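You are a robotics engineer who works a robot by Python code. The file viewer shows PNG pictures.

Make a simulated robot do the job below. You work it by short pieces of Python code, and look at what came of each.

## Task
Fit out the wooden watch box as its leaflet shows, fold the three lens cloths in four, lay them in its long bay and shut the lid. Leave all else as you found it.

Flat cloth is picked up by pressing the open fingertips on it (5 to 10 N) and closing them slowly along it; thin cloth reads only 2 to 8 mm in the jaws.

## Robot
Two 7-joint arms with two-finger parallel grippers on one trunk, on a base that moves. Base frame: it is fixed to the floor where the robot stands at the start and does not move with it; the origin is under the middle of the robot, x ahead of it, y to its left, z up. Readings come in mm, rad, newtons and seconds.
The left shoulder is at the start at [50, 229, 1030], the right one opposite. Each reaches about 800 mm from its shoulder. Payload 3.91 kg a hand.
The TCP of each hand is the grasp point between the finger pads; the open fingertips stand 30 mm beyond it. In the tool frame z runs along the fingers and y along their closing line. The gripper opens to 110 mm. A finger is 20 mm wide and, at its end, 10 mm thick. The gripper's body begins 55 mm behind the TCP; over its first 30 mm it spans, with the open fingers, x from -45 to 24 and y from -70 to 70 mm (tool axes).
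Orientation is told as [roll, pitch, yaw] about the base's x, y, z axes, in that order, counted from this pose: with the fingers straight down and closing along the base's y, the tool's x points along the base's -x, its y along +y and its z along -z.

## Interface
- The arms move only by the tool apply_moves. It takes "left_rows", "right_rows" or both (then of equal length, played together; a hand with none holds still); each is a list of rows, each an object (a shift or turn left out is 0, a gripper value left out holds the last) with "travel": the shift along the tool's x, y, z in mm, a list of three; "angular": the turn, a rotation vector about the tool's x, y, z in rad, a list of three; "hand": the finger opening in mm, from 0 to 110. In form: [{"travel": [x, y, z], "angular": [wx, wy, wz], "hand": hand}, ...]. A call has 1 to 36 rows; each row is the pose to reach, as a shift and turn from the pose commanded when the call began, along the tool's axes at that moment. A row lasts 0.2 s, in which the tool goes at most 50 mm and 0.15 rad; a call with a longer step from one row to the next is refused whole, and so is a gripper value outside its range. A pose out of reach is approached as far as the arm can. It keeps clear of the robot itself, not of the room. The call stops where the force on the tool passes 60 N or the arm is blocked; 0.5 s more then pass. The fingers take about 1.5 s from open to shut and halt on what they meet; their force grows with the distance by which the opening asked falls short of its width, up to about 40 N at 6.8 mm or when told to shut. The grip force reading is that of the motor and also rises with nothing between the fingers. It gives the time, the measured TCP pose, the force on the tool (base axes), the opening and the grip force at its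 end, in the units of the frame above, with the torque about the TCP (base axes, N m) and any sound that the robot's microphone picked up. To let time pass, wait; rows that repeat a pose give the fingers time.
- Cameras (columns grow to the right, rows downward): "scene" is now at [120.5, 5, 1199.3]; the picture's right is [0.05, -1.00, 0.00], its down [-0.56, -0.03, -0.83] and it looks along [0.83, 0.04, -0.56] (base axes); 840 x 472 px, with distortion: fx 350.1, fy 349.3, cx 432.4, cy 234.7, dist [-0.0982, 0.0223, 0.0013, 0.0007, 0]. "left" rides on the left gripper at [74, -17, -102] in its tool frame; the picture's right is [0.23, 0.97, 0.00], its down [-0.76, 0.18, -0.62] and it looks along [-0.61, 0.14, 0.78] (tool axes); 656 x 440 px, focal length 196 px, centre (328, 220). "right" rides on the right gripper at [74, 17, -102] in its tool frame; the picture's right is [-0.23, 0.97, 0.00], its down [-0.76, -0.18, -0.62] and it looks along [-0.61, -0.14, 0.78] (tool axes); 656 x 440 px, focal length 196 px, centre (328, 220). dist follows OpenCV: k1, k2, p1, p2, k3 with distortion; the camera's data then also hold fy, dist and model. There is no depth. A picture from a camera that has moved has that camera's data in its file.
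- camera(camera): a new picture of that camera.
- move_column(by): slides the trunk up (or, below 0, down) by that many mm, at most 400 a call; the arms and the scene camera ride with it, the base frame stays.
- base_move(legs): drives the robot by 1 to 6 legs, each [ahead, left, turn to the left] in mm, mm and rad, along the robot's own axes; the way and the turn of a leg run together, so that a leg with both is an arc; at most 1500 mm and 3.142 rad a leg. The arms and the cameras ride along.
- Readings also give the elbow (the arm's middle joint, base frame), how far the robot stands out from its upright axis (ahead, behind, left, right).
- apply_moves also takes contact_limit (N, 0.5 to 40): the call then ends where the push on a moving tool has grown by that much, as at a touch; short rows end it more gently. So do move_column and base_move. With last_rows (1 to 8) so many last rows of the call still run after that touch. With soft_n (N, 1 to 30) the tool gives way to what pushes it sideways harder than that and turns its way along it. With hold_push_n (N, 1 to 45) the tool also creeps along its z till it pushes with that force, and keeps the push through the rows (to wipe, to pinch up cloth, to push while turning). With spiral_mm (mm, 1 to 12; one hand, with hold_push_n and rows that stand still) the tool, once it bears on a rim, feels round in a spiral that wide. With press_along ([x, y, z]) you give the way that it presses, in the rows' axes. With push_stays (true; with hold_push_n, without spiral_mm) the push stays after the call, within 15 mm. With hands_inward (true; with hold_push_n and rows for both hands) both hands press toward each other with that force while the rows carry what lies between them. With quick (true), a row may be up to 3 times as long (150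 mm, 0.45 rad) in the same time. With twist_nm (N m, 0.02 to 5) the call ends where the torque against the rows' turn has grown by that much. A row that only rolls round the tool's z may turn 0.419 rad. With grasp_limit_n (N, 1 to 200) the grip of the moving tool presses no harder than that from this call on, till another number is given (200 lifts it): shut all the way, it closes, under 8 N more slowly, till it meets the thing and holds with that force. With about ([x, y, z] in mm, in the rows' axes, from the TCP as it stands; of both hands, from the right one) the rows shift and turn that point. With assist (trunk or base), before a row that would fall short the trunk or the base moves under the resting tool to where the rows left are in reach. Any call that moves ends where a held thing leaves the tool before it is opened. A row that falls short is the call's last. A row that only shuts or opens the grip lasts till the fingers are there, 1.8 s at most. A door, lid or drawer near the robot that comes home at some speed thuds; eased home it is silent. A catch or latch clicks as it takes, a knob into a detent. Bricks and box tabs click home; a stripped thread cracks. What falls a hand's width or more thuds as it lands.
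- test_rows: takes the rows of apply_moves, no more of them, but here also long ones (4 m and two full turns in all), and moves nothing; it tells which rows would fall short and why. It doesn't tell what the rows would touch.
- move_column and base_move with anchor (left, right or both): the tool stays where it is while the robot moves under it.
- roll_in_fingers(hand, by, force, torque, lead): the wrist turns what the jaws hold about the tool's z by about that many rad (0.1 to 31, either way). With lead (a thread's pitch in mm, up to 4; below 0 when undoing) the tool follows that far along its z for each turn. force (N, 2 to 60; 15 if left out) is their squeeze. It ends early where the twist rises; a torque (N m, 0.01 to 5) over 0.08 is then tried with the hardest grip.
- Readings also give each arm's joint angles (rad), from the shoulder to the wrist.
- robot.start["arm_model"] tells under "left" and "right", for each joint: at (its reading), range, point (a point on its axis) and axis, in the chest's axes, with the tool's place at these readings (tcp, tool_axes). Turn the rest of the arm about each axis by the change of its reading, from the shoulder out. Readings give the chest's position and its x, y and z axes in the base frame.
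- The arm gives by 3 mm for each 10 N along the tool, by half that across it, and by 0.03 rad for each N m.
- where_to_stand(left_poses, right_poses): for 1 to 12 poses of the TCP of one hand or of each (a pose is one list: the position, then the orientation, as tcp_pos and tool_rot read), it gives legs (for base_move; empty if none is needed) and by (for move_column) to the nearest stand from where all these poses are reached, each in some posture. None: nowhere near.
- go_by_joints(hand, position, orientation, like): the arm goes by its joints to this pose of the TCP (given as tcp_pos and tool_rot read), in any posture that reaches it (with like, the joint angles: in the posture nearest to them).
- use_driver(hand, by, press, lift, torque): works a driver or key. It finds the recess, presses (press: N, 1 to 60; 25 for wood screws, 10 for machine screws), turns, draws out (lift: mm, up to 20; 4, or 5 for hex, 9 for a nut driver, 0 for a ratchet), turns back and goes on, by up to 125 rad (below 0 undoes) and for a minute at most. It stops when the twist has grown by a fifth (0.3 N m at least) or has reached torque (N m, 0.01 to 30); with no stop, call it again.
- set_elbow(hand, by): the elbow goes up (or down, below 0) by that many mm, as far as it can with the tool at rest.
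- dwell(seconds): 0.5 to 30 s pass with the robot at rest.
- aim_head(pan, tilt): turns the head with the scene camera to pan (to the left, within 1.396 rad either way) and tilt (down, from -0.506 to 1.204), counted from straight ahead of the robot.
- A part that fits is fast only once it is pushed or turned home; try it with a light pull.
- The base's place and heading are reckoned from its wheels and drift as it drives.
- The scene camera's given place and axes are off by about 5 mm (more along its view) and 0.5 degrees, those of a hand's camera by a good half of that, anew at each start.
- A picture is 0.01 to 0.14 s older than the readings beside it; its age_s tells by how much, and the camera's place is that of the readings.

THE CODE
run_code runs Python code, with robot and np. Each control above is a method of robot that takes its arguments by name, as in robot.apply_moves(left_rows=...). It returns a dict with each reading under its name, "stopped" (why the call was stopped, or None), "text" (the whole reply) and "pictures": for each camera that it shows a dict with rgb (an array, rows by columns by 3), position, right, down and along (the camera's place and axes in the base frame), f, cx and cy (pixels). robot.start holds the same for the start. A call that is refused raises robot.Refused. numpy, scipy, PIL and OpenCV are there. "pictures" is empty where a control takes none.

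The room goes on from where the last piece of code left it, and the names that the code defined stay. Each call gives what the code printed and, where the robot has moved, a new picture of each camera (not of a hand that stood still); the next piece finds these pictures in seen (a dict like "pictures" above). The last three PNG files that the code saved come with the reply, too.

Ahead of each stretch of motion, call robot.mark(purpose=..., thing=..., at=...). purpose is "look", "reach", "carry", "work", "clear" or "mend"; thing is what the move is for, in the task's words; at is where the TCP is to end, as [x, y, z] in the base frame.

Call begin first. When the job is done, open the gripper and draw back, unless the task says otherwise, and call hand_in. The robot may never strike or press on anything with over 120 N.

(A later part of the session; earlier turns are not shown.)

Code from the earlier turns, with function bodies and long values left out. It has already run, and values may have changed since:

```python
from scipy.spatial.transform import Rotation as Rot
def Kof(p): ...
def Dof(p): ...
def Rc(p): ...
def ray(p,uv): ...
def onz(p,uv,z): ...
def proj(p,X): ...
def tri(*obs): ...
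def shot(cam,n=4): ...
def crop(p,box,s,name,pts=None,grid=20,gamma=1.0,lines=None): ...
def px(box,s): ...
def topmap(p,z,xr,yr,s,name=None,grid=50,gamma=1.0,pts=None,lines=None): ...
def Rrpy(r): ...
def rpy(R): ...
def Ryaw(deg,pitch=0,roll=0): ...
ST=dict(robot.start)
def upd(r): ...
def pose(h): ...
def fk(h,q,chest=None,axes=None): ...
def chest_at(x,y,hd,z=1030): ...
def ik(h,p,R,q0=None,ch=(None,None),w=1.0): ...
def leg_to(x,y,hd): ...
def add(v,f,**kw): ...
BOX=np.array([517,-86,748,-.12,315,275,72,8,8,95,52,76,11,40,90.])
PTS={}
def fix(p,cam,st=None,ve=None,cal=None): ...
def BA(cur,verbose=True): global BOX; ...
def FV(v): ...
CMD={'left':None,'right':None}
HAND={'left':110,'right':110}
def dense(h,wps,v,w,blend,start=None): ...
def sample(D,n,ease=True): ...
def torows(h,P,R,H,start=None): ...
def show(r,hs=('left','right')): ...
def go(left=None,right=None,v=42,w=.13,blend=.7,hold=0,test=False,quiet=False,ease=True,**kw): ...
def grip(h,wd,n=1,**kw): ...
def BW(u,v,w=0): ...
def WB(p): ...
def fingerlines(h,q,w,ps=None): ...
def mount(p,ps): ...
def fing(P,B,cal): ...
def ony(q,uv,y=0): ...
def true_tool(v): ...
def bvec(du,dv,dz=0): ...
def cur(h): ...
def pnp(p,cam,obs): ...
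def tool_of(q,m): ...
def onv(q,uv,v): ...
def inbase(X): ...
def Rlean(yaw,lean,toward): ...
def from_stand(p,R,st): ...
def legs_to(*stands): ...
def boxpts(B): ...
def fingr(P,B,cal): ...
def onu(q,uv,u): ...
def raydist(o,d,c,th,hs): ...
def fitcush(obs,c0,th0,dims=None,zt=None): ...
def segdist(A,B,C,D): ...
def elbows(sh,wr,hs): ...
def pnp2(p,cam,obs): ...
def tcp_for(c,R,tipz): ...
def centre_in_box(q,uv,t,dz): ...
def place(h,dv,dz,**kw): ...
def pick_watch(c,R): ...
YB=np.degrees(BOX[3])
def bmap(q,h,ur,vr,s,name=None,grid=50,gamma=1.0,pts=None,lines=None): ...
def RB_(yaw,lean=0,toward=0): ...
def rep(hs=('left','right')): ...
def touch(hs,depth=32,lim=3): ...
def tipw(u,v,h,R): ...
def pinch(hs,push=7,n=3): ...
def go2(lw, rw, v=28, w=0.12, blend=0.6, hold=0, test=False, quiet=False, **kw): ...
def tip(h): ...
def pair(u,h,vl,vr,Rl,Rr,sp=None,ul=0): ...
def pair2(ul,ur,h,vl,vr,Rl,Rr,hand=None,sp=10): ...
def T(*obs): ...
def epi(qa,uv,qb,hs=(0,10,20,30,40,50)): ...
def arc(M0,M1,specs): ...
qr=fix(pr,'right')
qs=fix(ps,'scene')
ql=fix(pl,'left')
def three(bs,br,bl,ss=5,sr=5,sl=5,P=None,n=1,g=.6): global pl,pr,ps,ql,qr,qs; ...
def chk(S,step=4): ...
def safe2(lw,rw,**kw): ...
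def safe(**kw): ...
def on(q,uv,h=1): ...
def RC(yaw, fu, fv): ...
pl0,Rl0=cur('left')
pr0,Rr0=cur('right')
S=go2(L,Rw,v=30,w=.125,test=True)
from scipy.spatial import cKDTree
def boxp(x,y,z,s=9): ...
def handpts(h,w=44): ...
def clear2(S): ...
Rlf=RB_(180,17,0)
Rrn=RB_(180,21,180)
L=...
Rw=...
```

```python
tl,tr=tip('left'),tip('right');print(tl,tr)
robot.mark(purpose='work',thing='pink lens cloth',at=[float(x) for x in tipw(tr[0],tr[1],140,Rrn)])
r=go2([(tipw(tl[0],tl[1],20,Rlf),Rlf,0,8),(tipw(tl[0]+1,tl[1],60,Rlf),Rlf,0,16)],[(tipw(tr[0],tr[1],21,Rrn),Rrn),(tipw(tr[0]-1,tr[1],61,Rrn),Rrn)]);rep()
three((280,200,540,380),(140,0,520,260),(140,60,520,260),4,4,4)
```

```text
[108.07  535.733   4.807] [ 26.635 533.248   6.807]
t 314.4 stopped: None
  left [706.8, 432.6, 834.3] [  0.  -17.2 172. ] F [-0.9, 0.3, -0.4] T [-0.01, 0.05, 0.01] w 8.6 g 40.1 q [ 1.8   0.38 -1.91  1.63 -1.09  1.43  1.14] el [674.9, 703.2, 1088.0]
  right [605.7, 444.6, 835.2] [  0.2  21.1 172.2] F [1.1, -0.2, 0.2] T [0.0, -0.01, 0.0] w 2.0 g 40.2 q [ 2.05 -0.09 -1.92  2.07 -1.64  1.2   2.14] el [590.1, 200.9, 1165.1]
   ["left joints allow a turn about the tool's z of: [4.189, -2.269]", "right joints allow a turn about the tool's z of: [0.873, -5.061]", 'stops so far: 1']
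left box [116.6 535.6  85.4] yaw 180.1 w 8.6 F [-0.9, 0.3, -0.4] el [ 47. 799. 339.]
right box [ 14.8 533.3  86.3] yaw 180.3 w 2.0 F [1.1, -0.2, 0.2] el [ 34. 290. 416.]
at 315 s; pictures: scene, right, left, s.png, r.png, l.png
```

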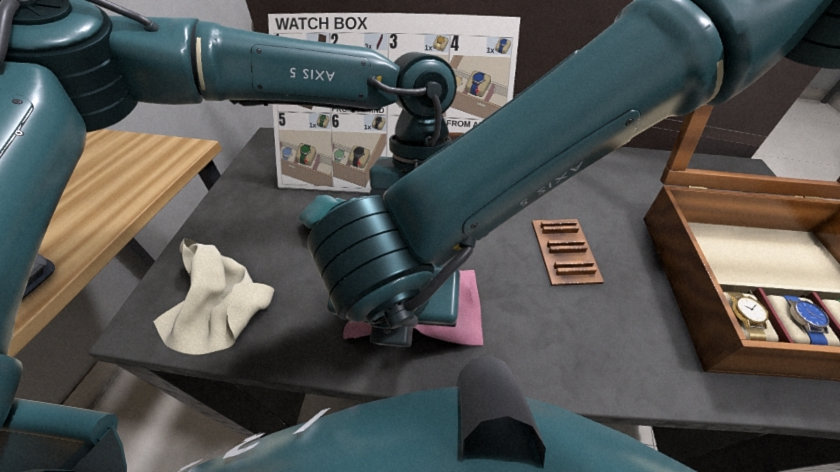

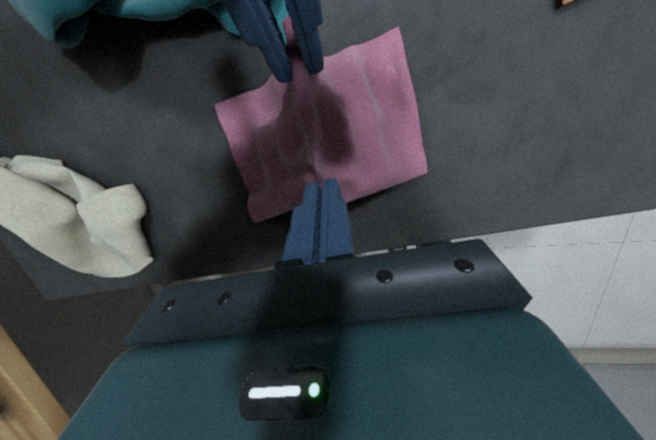

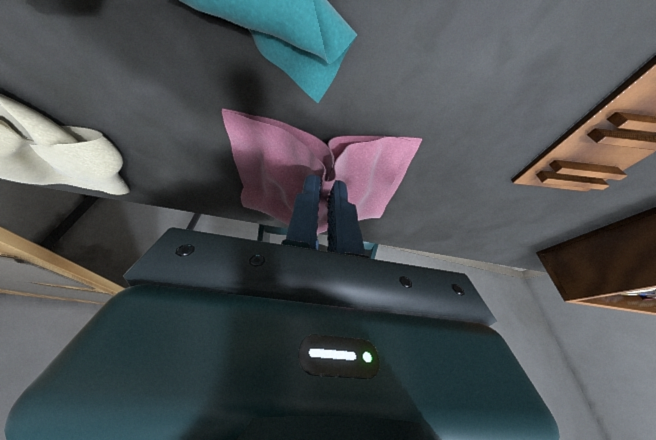

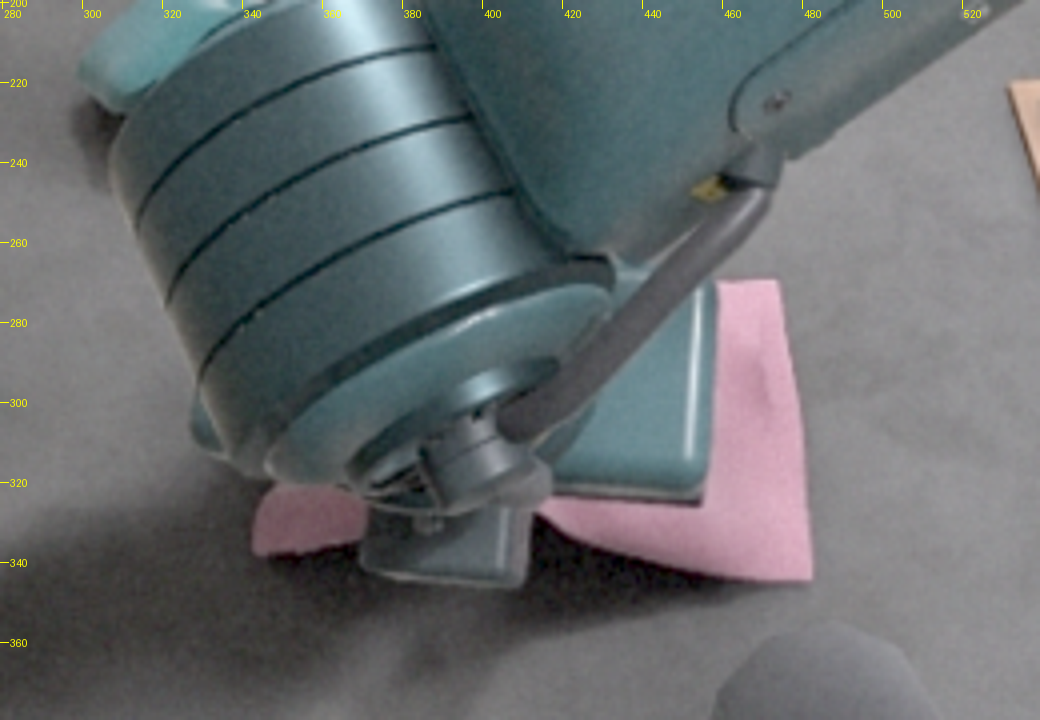

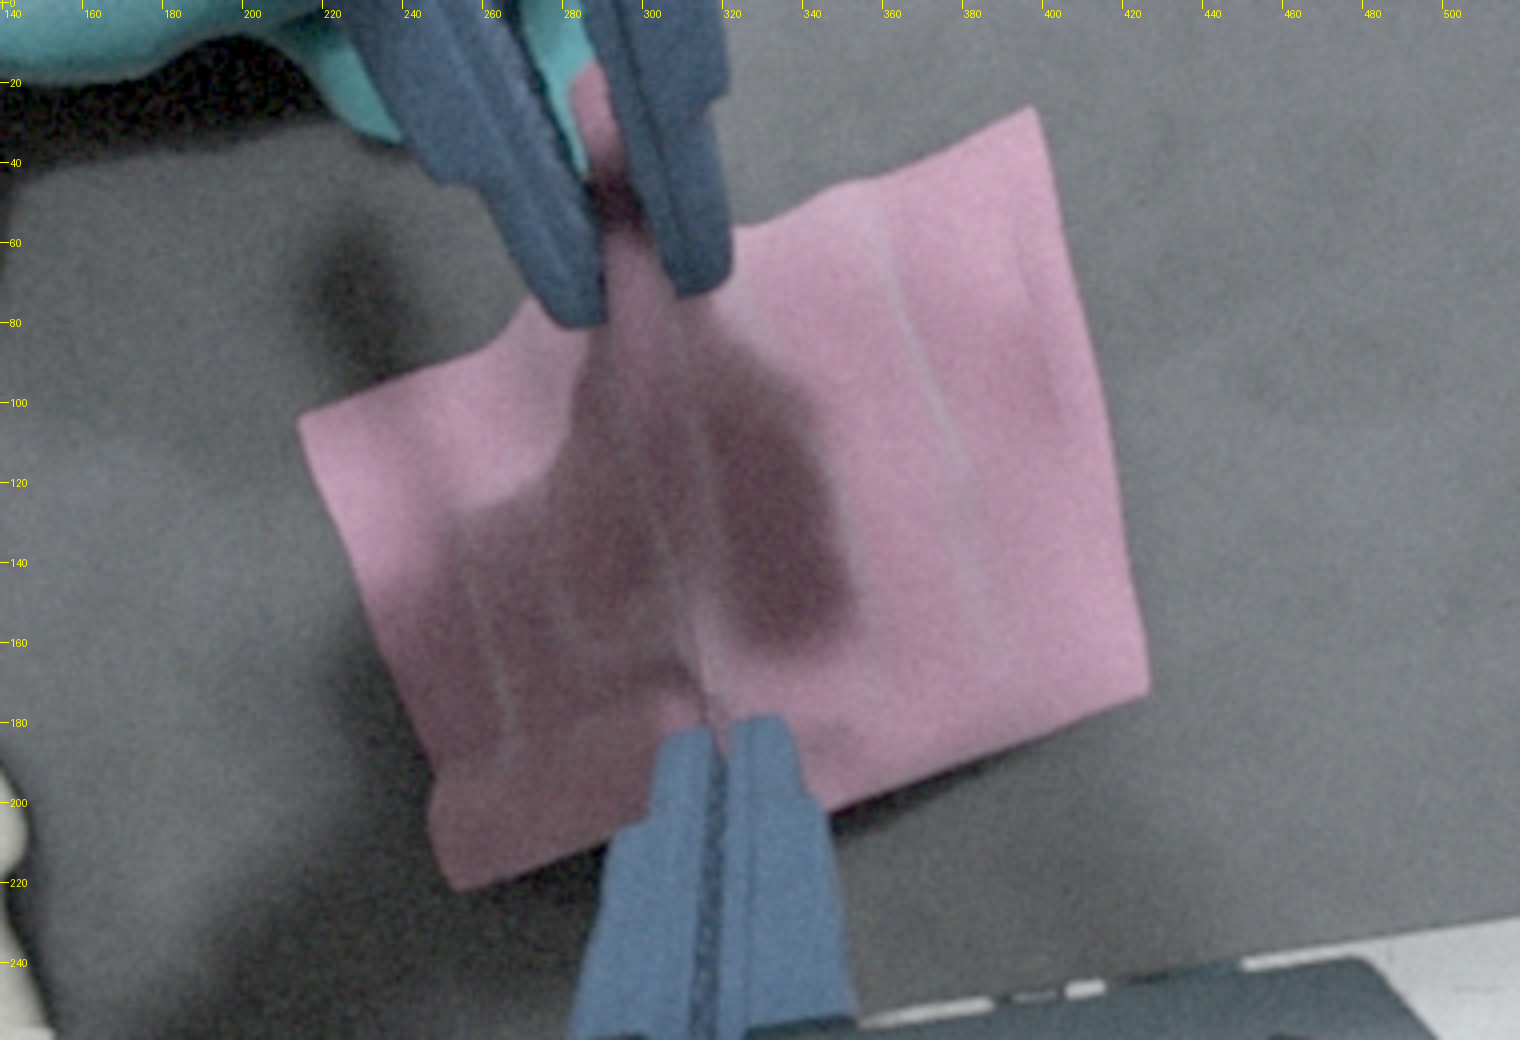

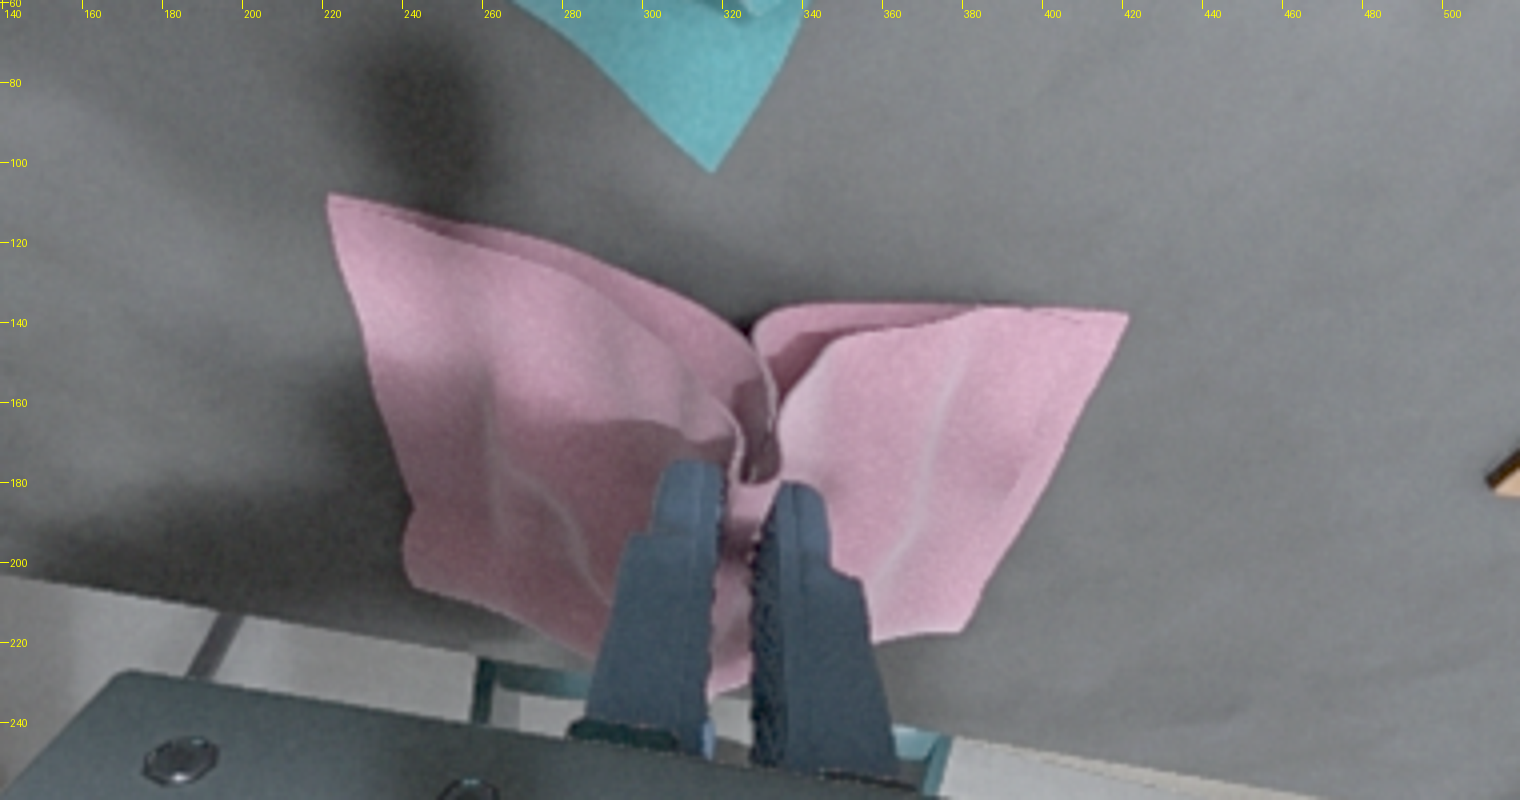

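```python
r=go2([(tipw(tl[0]+6,tl[1],140,Rlf),Rlf,0,18)],[(tipw(tr[0]+3,tr[1],141,Rrn),Rrn)]);rep()
three((280,160,540,380),(200,0,460,260),(220,60,440,260),4,4,6)
```

```text
t 316.2 stopped: None
  left [712.1, 431.8, 913.8] [  0.  -17.2 172. ] F [-1.0, 0.3, -0.5] T [-0.01, 0.05, 0.0] w 8.4 g 40.3 q [ 1.92  0.38 -1.82  1.58 -0.98  1.58  1.13] el [665.0, 705.0, 1122.9]
  right [610.1, 443.9, 915.0] [  0.1  21.1 172.2] F [1.3, -0.1, 0.0] T [-0.02, 0.0, 0.0] w 2.0 g 39.7 q [ 2.18  0.01 -1.76  2.04 -1.44  1.3   1.98] el [568.1, 175.0, 1201.9]
   ["left joints allow a turn about the tool's z of: [4.189, -2.269]", "right joints allow a turn about the tool's z of: [1.047, -4.887]", 'stops so far: 1']
left box [122.  535.6 164.9] yaw 180.1 w 8.4 F [-1.0, 0.3, -0.5] el [ 37. 799. 374.]
right box [ 19.3 533.2 166.1] yaw 180.3 w 2.0 F [1.3, -0.1, 0.0] el [ 15. 261. 453.]
at 317 s; pictures: scene, right, left, s.png, r.png, l.png
```

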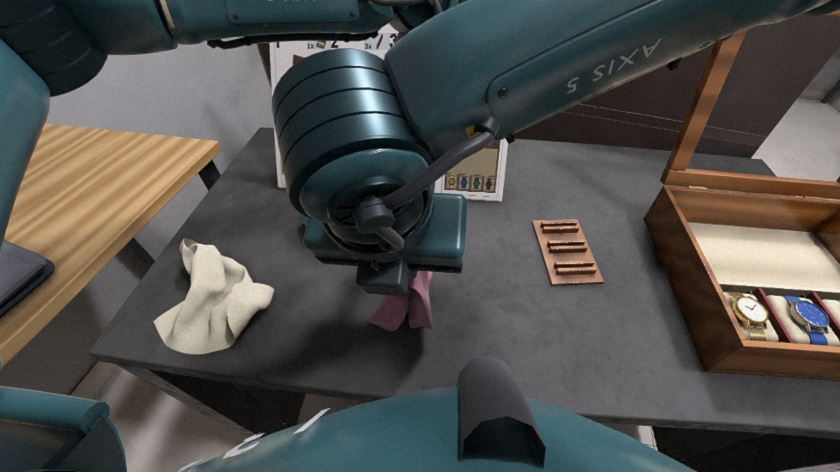

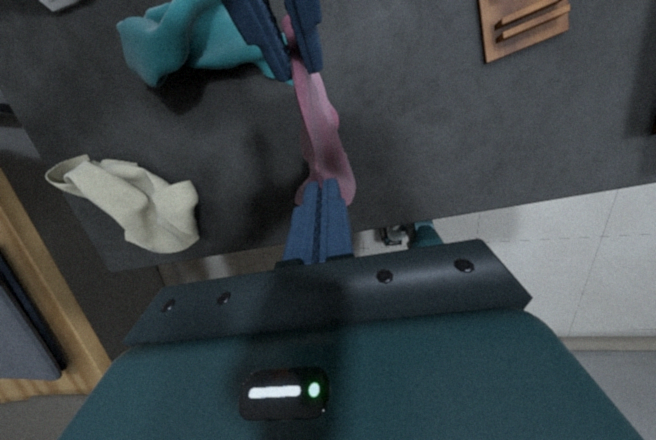

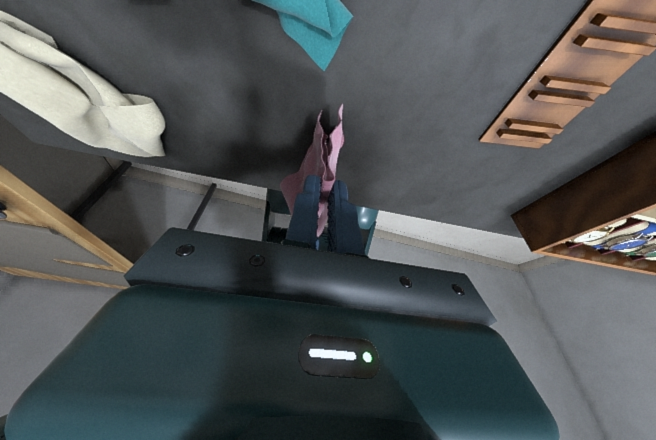

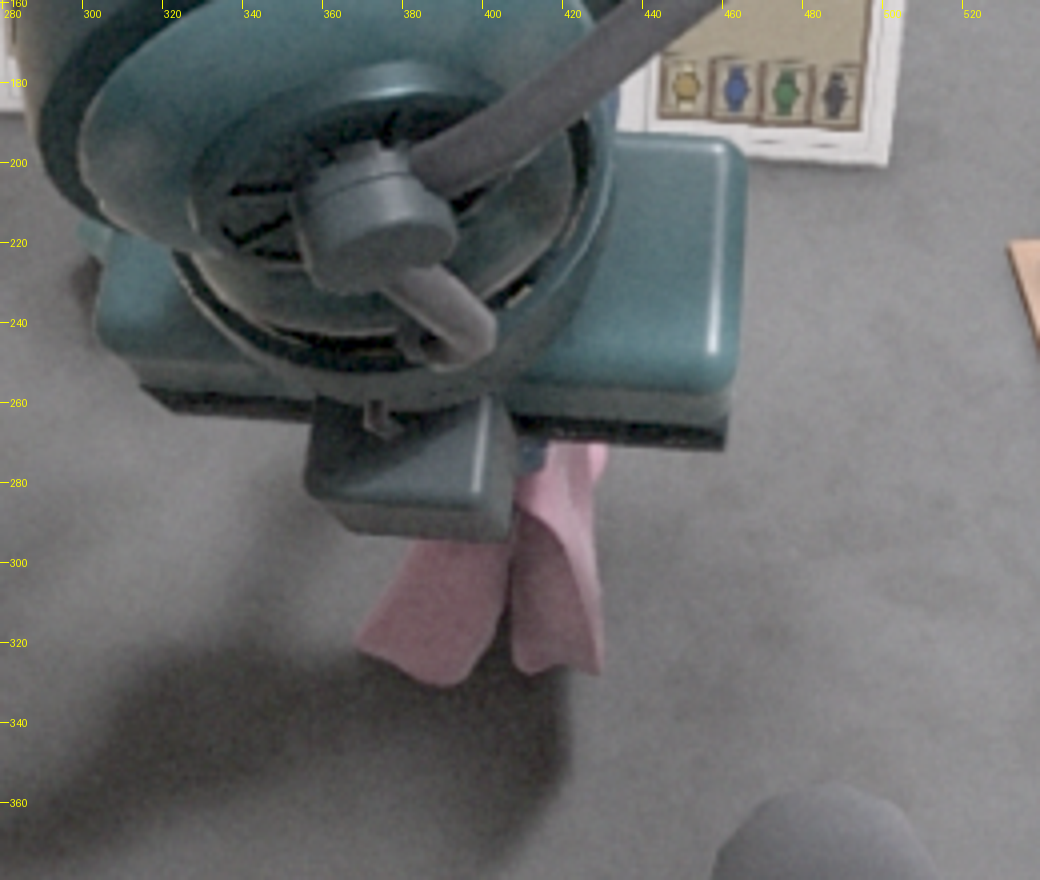

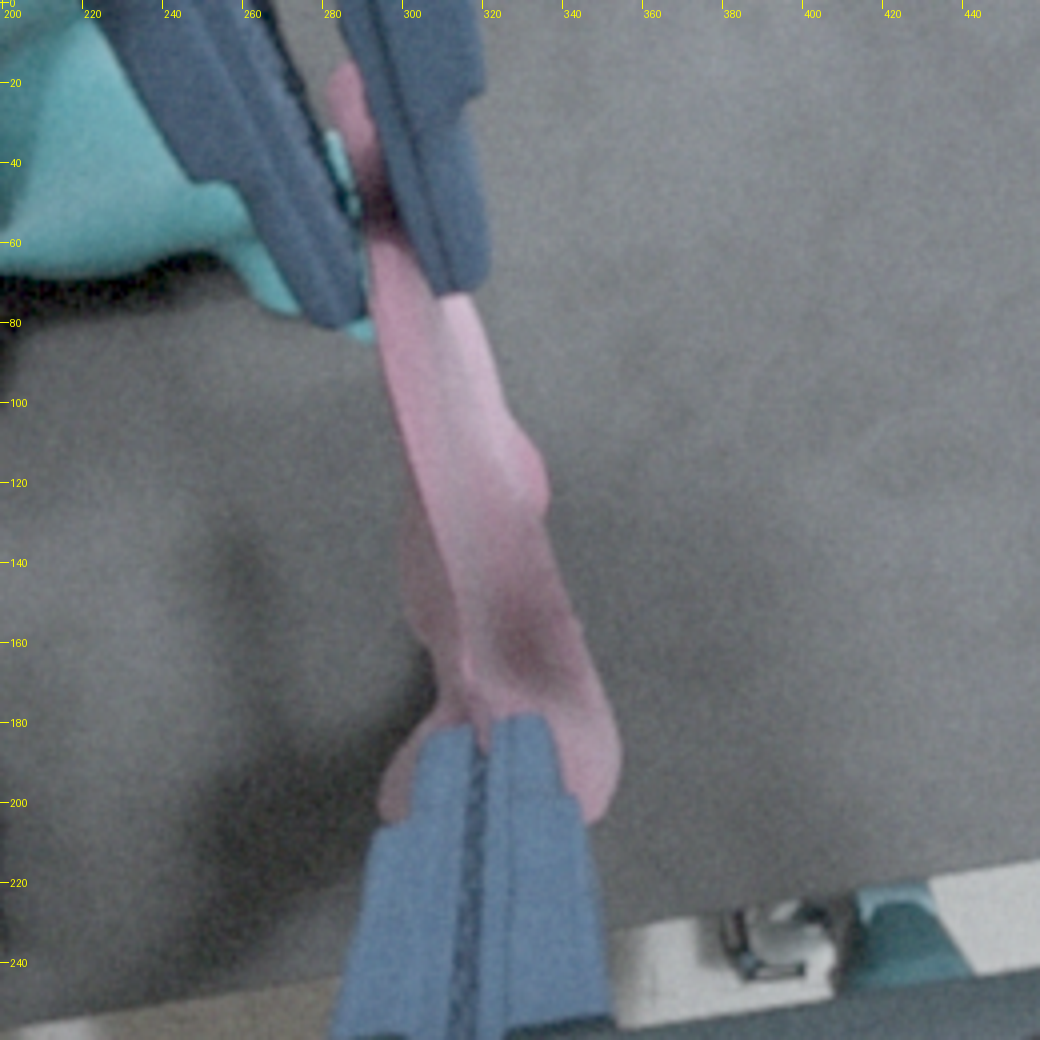

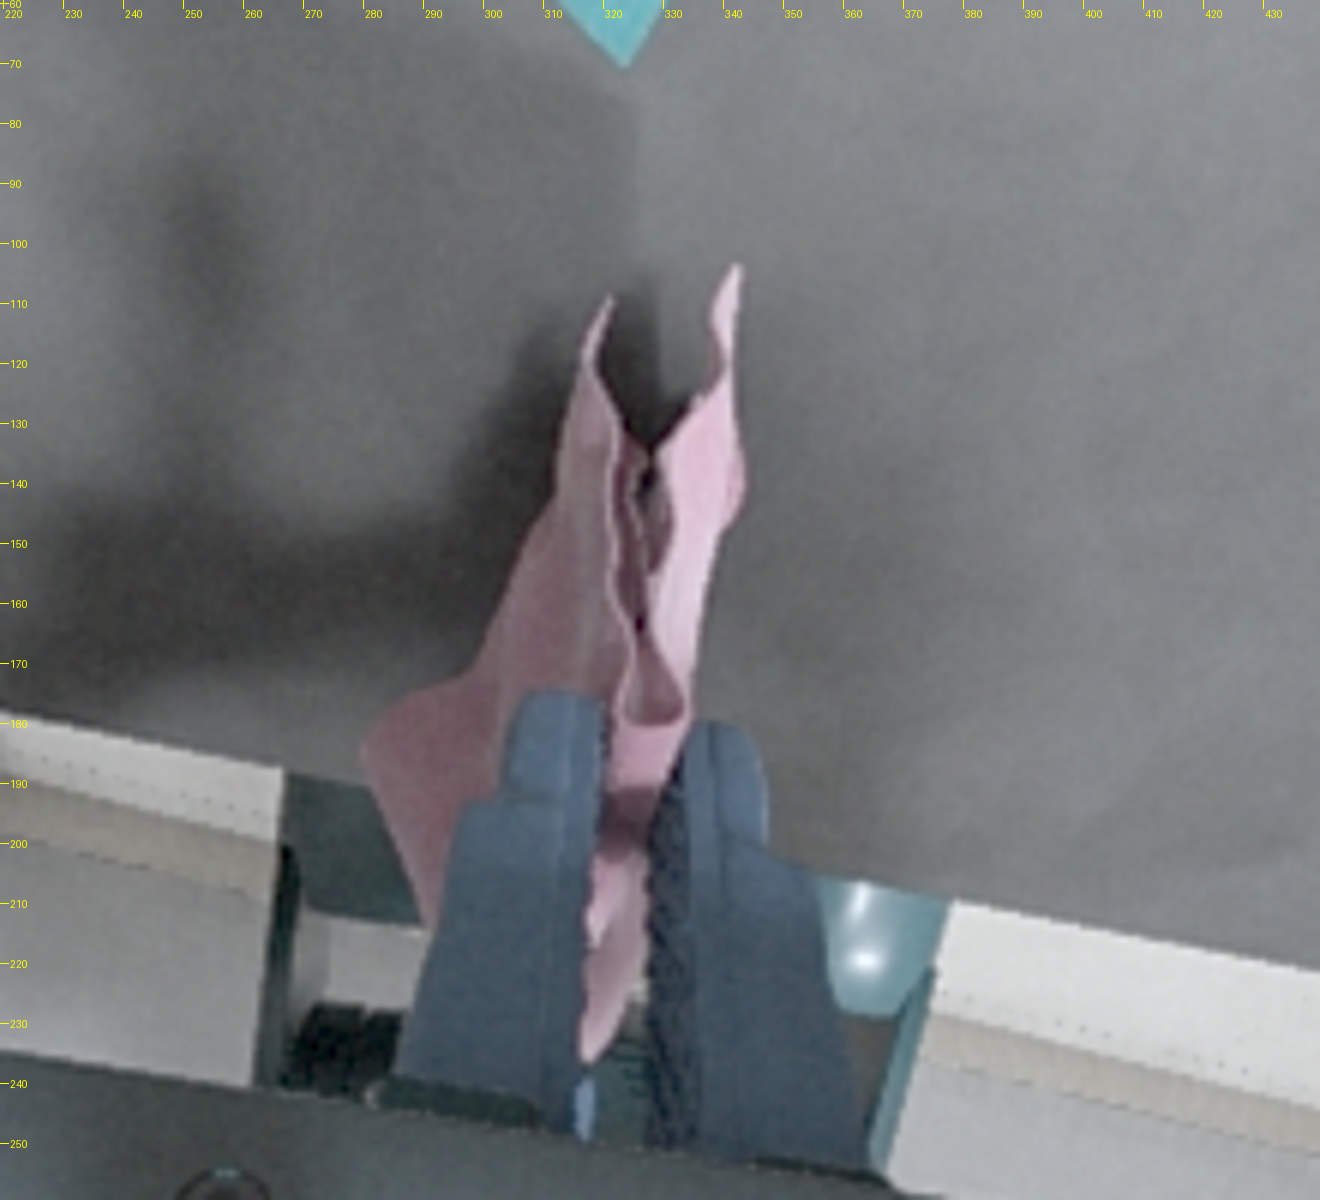

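```python
def grab():
    global PAIR
    C={h:cur(h) for h in('left','right')};tp={h:C[h][0]+30*C[h][1][:,2] for h in C};M=(tp['left']+tp['right'])/2
    d=tp['left']-tp['right'];az=np.arctan2(d[1],d[0]);Z=Rot.from_rotvec([0,0,az-np.pi/2]).as_matrix()
    PAIR={h:(Z.T@(C[h][0]-M),Z.T@C[h][1]) for h in C};print('pair az',np.degrees(az)-YB,'sep',np.linalg.norm(d),WB(M))
def pp(u,v,h,az=90,f=0,roll=0,hand=None,sp=20):
    # az: direction right->left tips (box deg); f: lean toward the pair's ahead (deg); roll: lean toward the left hand's side
    Q=Rot.from_rotvec([0,0,np.radians(az-90)+BOX[3]]).as_matrix()@Rot.from_rotvec([0,np.radians(f),0]).as_matrix()
    Xr=Rot.from_rotvec([-np.radians(roll),0,0]).as_matrix();out=[]
    for k in('left','right'):
        p,R=PAIR[k];t=p+30*R[:,2];R2=Xr@R
        out.append((BW(u,v,h)+Q@(t-30*R2[:,2]),Q@R2,hand,sp))
    return out
def PP(*specs):
    a=[pp(*s) for s in specs];return [x[0] for x in a],[x[1] for x in a]
grab()
st=BW(-292,235,0);hd=YB-5
ch=chest_at(st[0],st[1],hd);print(st,ST['robot x, y, heading'],ST['chest position'] if 'chest position' in ST else [k for k in ST if 'chest' in k])
lw,rw=PP((95,520,205,85,0,0),(130,250,205,90,-5,0),(215,-30,205,90,-18,0),(248,-64,185,90,-22,2),(250,-64,118,90,-22,2),(200,-64,82,90,-14,2),(145,-64,24,90,0,2))
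for h,W in(('left',lw),('right',rw)):
    q=None
    for i,w_ in enumerate(W):
        if i==0: q,e=ik(h,w_[0],w_[1],q);print(h,i,q.round(2),round(e,1));continue
        q,e=ik(h,w_[0],w_[1],q,ch);print(h,i,q.round(2),round(e,1),WB(fk(h,q,*ch)[0][3]).round())
```

```text
pair az 1.686181459284395 sep 84.47712073890874 [ 71.853 534.491 140.5  ]
[260.094 192.209 748.924] [291.8, 426.6, -0.14] [293.4, 427.7, 1028.4]
left 0 [ 2.29  0.68 -2.    1.93 -0.86  1.21  2.5 ] 0.0
left 1 [ 2.34  0.68 -2.05  1.95 -0.97  1.12  2.68] 0.0 [-19. 624. 449.]
left 2 [ 2.13 -0.23 -1.99  1.04 -1.01  1.05  2.74] 0.0 [ 26. 348. 431.]
left 3 [ 2.02 -0.35 -2.02  0.81 -1.05  1.01  2.66] 0.0 [ 26. 312. 396.]
left 4 [ 1.92 -0.36 -2.1   0.87 -1.11  0.88  2.72] 0.0 [ 36. 310. 369.]
left 5 [ 1.9  -0.33 -2.09  1.   -1.07  0.87  2.8 ] 0.0 [ 41. 317. 366.]
left 6 [ 1.76 -0.32 -2.06  1.01 -0.98  0.91  2.77] 0.0 [ 52. 319. 326.]
right 0 [ 1.84  0.51 -1.44  1.92 -1.25  1.36 -0.01] 0.0
right 1 [ 1.81  0.48 -1.44  1.79 -1.29  1.37 -0.3 ] 0.0 [   2. -145.  351.]
right 2 [ 1.73  1.04 -1.41  1.59 -1.3   1.41 -1.1 ] 0.0 [-113. -268.  311.]
right 3 [ 1.68  1.03 -1.42  1.49 -1.36  1.34 -1.22] 0.0 [-110. -267.  304.]
right 4 [ 1.56  1.05 -1.47  1.52 -1.4   1.19 -1.25] 0.0 [-115. -271.  282.]
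right 5 [ 1.53  1.13 -1.5   1.63 -1.37  1.24 -1.2 ] 0.0 [-135. -281.  276.]
right 6 [ 1.46  1.13 -1.57  1.64 -1.32  1.33 -1.17] 0.0 [-138. -282.  264.]
at 317 s; pictures: none, as the robot has not moved
```

```python
lw,rw=PP((80,530,175,40,0,0,None,14),(105,500,205,86,0,0,None,14))
robot.mark(purpose='carry',thing='pink lens cloth',at=[float(x) for x in pp(145,-64,24)[1][0]])
r=safe2(lw,rw,w=.115);rep()
three((300,100,560,320),None,None,5)
st=BW(-292,215,0);legs=legs_to((st[0],st[1],YB-5));print(legs)
r=upd(robot.base_move(legs=legs));CMD['left']=CMD['right']=None;show(r);rep();print(ST['robot x, y, heading'])
```

```text
t 320.2 stopped: None
  left [700.5, 448.8, 978.3] [   0.1  -17.3 -103.6] F [-0.4, -1.5, -0.3] T [-0.15, -0.01, 0.0] w 2.2 g 16.1 q [ 2.25  0.63 -1.97  1.89 -0.88  1.19  2.55] el [606.0, 783.0, 1186.9]
  right [678.7, 348.8, 979.8] [   0.    20.7 -103.8] F [0.0, 2.2, -0.2] T [0.08, -0.04, -0.06] w 1.8 g 40.4 q [ 1.91  0.57 -1.54  1.91 -1.19  1.31 -0.11] el [542.8, 10.0, 1120.1]
   ["left joints allow a turn about the tool's z of: [5.76, -0.873]", "right joints allow a turn about the tool's z of: [3.84, -2.967]", 'stops so far: 1']
left box [108.1 550.8 229.4] yaw 264.5 w 2.2 F [-0.4, -1.5, -0.3] el [-32. 868. 438.]
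right box [100.5 448.7 230.9] yaw 264.2 w 1.8 F [0.0, 2.2, -0.2] el [ 13.  94. 371.]
[[12.563693037001663, -256.2998373888041, -0.08782274140731128]]
t 323.5 stopped: None
  left [668.2, 160.6, 978.2] [   0.1  -17.3 -108.7] F [-0.8, -1.8, 0.1] T [-0.1, -0.05, 0.01] w 2.2 g 15.8 q [ 2.25  0.63 -1.97  1.89 -0.88  1.19  2.55] el [603.1, 500.9, 1186.9]
  right [638.1, 62.2, 979.2] [   0.    20.7 -108.9] F [-0.1, 2.1, 0.2] T [0.06, -0.09, -0.06] w 1.8 g 40.0 q [ 1.91  0.57 -1.54  1.91 -1.19  1.31 -0.11] el [474.0, -264.0, 1120.1]
   ['stops so far: 1']
left box [116.5 260.9 229.3] yaw 259.4 w 2.2 F [-0.8, -1.8, 0.1] el [  4. 589. 438.]
right box [100.5 159.2 230.3] yaw 259.2 w 1.8 F [-0.1, 2.1, 0.2] el [ -16. -187.  371.]
[257.8, 175.0, -0.229]
at 324 s; pictures: scene, right, left, s.png
```

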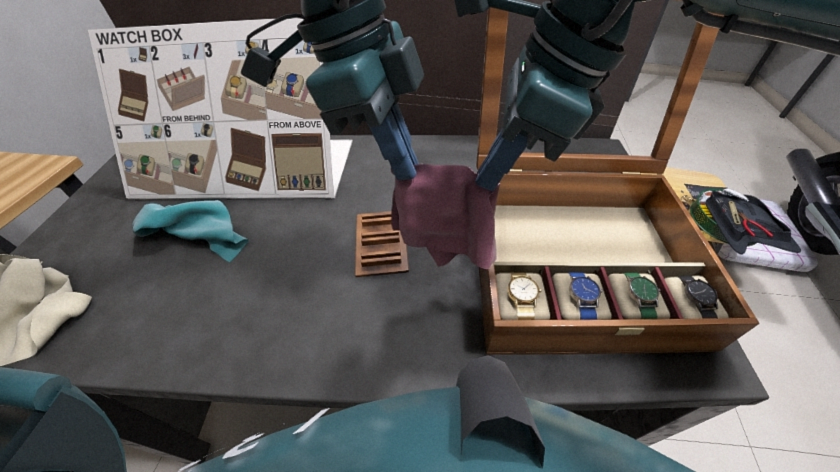

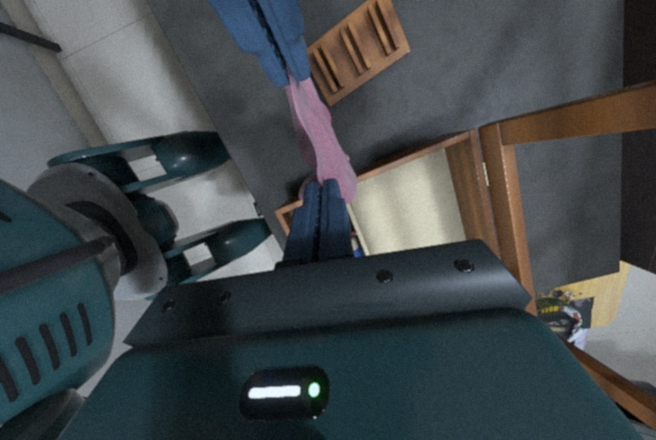

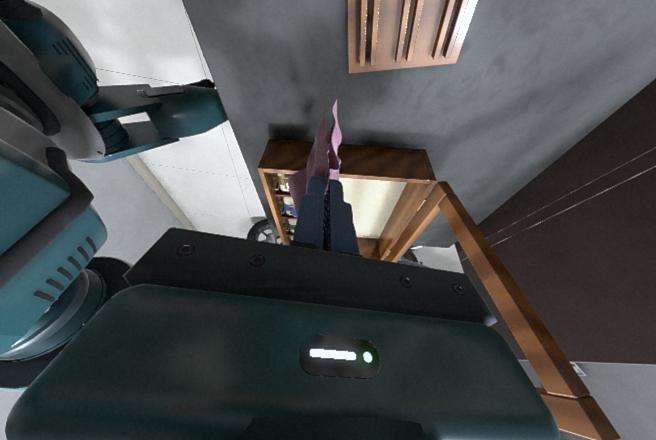

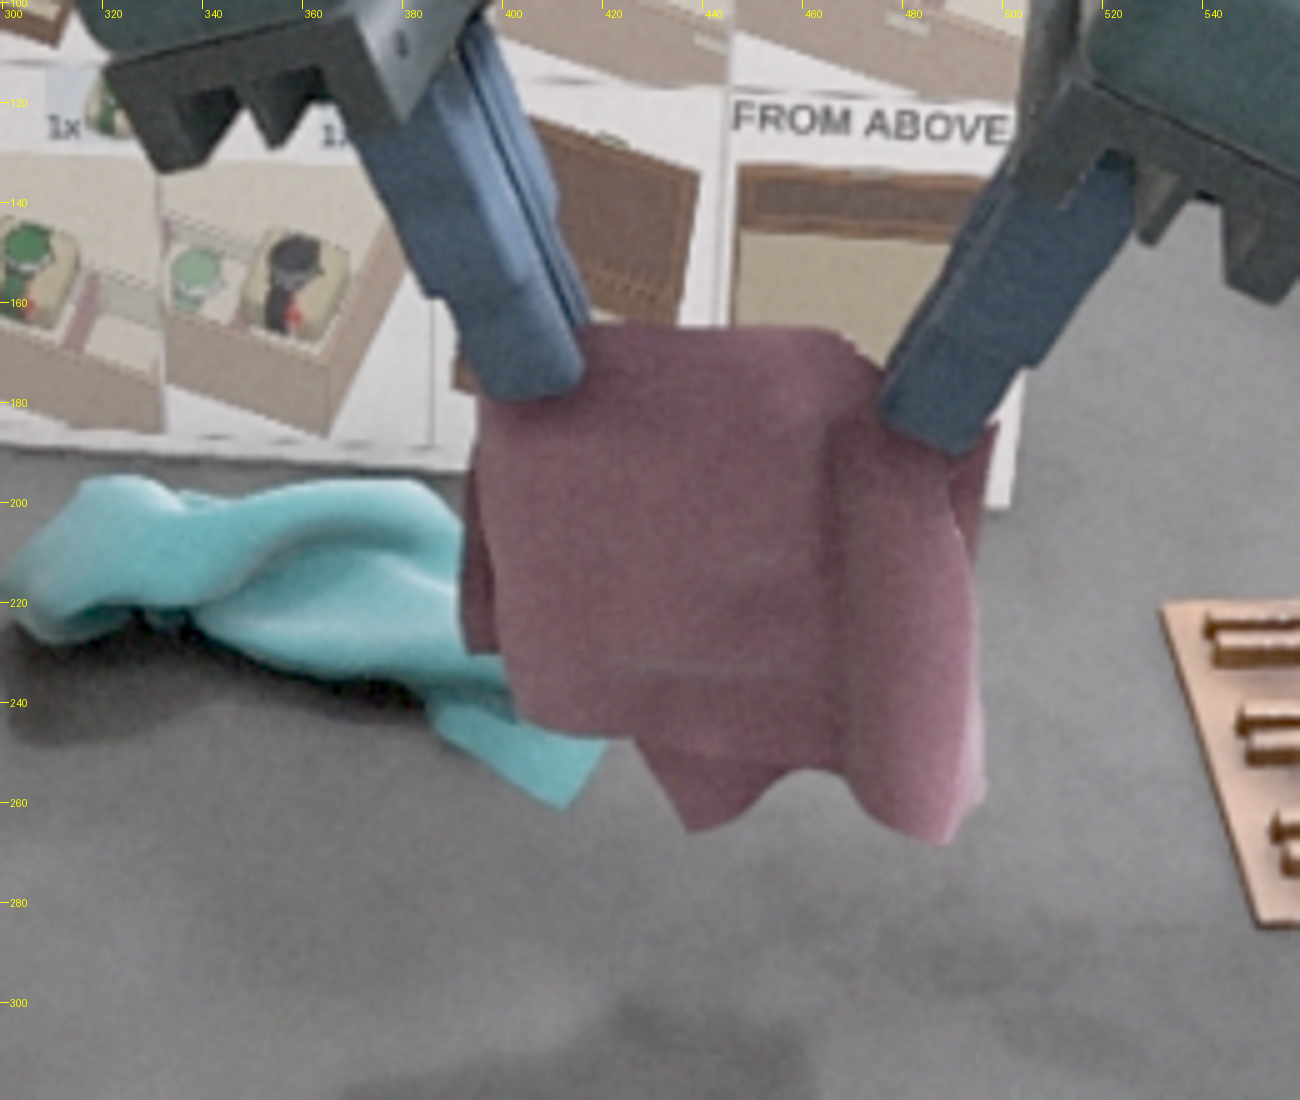

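```python
KP={k:WB(v) for k,v in {**boxpts(BOX),**{k:PTS[k] for k in('rkFR','rkFL','rkBR','leaf','tFR','lidL','lidR','teal','tFL')}}.items()}
print({k:v.round(1).tolist() for k,v in KP.items()})
pr=shot('right',4);ps=shot('scene',4);pl=shot('left',4);qr=fix(pr,'right');qs=fix(ps,'scene');ql=fix(pl,'left')
names=['FLt','FRt','FLb','FRb','BLt','BRt','BLb','rkFR','rkFL','rkBR','leaf','tFR','teal','fBR','iFLt']
names=[n for n in names if n in KP]
for q_,nm in((qs,'s'),(ql,'l'),(qr,'r')): print(nm,{n:proj(q_,BW(*KP[n]))[0].round(1).tolist() for n in names})
P=[BW(*KP[n]) for n in names]
crop(ps,(330,150,790,420),3.8,'s.png',pts=proj(qs,P),gamma=.8);crop(pl,(240,0,500,260),5,'l.png',pts=proj(ql,P),gamma=.8)
```

```text
{'FLt': [0.0, 158.0, 76.0], 'FRt': [0.0, -158.0, 76.0], 'FLb': [0.0, 158.0, 0.0], 'FRb': [0.0, -158.0, 0.0], 'BLt': [274.8, 158.0, 76.0], 'BRt': [274.8, -158.0, 76.0], 'wL': [100.6, 150.1, 58.4], 'wR': [100.6, -150.1, 58.4], 'fBL': [267.0, 150.1, 7.7], 'fBR': [267.0, -150.1, 7.7], 'r1l': [95.2, 81.9, 48.9], 'r1r': [95.2, 70.3, 48.9], 'r2l': [95.2, 5.8, 48.9], 'r2r': [95.2, -5.8, 48.9], 'r3l': [95.2, -70.3, 48.9], 'r3r': [95.2, -81.9, 48.9], 'iFLt': [7.8, 150.1, 76.0], 'iFRt': [7.8, -150.1, 76.0], 'fFL': [7.8, 150.1, 7.7], 'fFR': [7.8, -150.1, 7.7], 'wLf': [97.6, 150.1, 58.4], 'wLb': [103.6, 150.1, 58.4], 'wRf': [97.6, -150.1, 58.4], 'wRb': [103.6, -150.1, 58.4], 'wLbf': [103.6, 150.1, 7.7], 'wRbf': [103.6, -150.1, 7.7], 'BLb': [274.8, 158.0, 0.0], 'BRb': [274.8, -158.0, 0.0], 'rkFR': [127.6, 263.4, 4.0], 'rkFL': [116.3, 342.6, 4.3], 'rkBR': [255.5, 281.0, 4.8], 'leaf': [289.6, 409.5, 1.7], 'tFR': [-61.9, -192.5, -0.7], 'lidL': [334.1, 157.0, 346.4], 'lidR': [336.5, -157.9, 346.0], 'teal': [139.8, 549.9, 0.8], 'tFL': [-60.0, 969.4, -0.5]}
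s {'FLt': [492.6, 328.1], 'FRt': [759.0, 325.0], 'FLb': [484.8, 355.7], 'FRb': [719.8, 352.1], 'BLt': [475.4, 171.9], 'BRt': [662.8, 175.7], 'BLb': [471.7, 205.9], 'rkFR': [407.3, 271.5], 'rkFL': [353.3, 276.9], 'rkBR': [401.6, 211.1], 'leaf': [332.9, 198.9], 'tFR': [769.8, 399.4], 'teal': [227.6, 263.7], 'fBR': [643.0, 208.2], 'iFLt': [499.0, 321.7]}
l {'FLt': [253.1, 165.5], 'FRt': [284.2, 253.5], 'FLb': [265.3, 136.5], 'FRb': [288.9, 230.8], 'BLt': [433.9, 178.1], 'BRt': [380.6, 260.6], 'BLb': [423.3, 147.3], 'rkFR': [344.7, 69.7], 'rkFL': [341.5, -31.0], 'rkBR': [452.6, 59.4], 'leaf': [609.8, -177.7], 'tFR': [271.2, 234.8], 'teal': [836.7, -3942.5], 'fBR': [376.6, 238.0], 'iFLt': [259.5, 169.8]}
r {'FLt': [272.1, 210.0], 'FRt': [350.7, 360.6], 'FLb': [286.5, 199.1], 'FRb': [349.6, 327.1], 'BLt': [470.3, 126.6], 'BRt': [510.8, 323.9], 'BLb': [440.6, 133.4], 'rkFR': [327.4, 106.9], 'rkFL': [298.8, 54.2], 'rkBR': [406.3, 51.3], 'leaf': [402.6, -79.5], 'tFR': [330.3, 344.2], 'teal': [240.9, -148.7], 'fBR': [477.4, 293.2], 'iFLt': [279.2, 212.9]}
at 324 s; pictures: s.png, l.png
```

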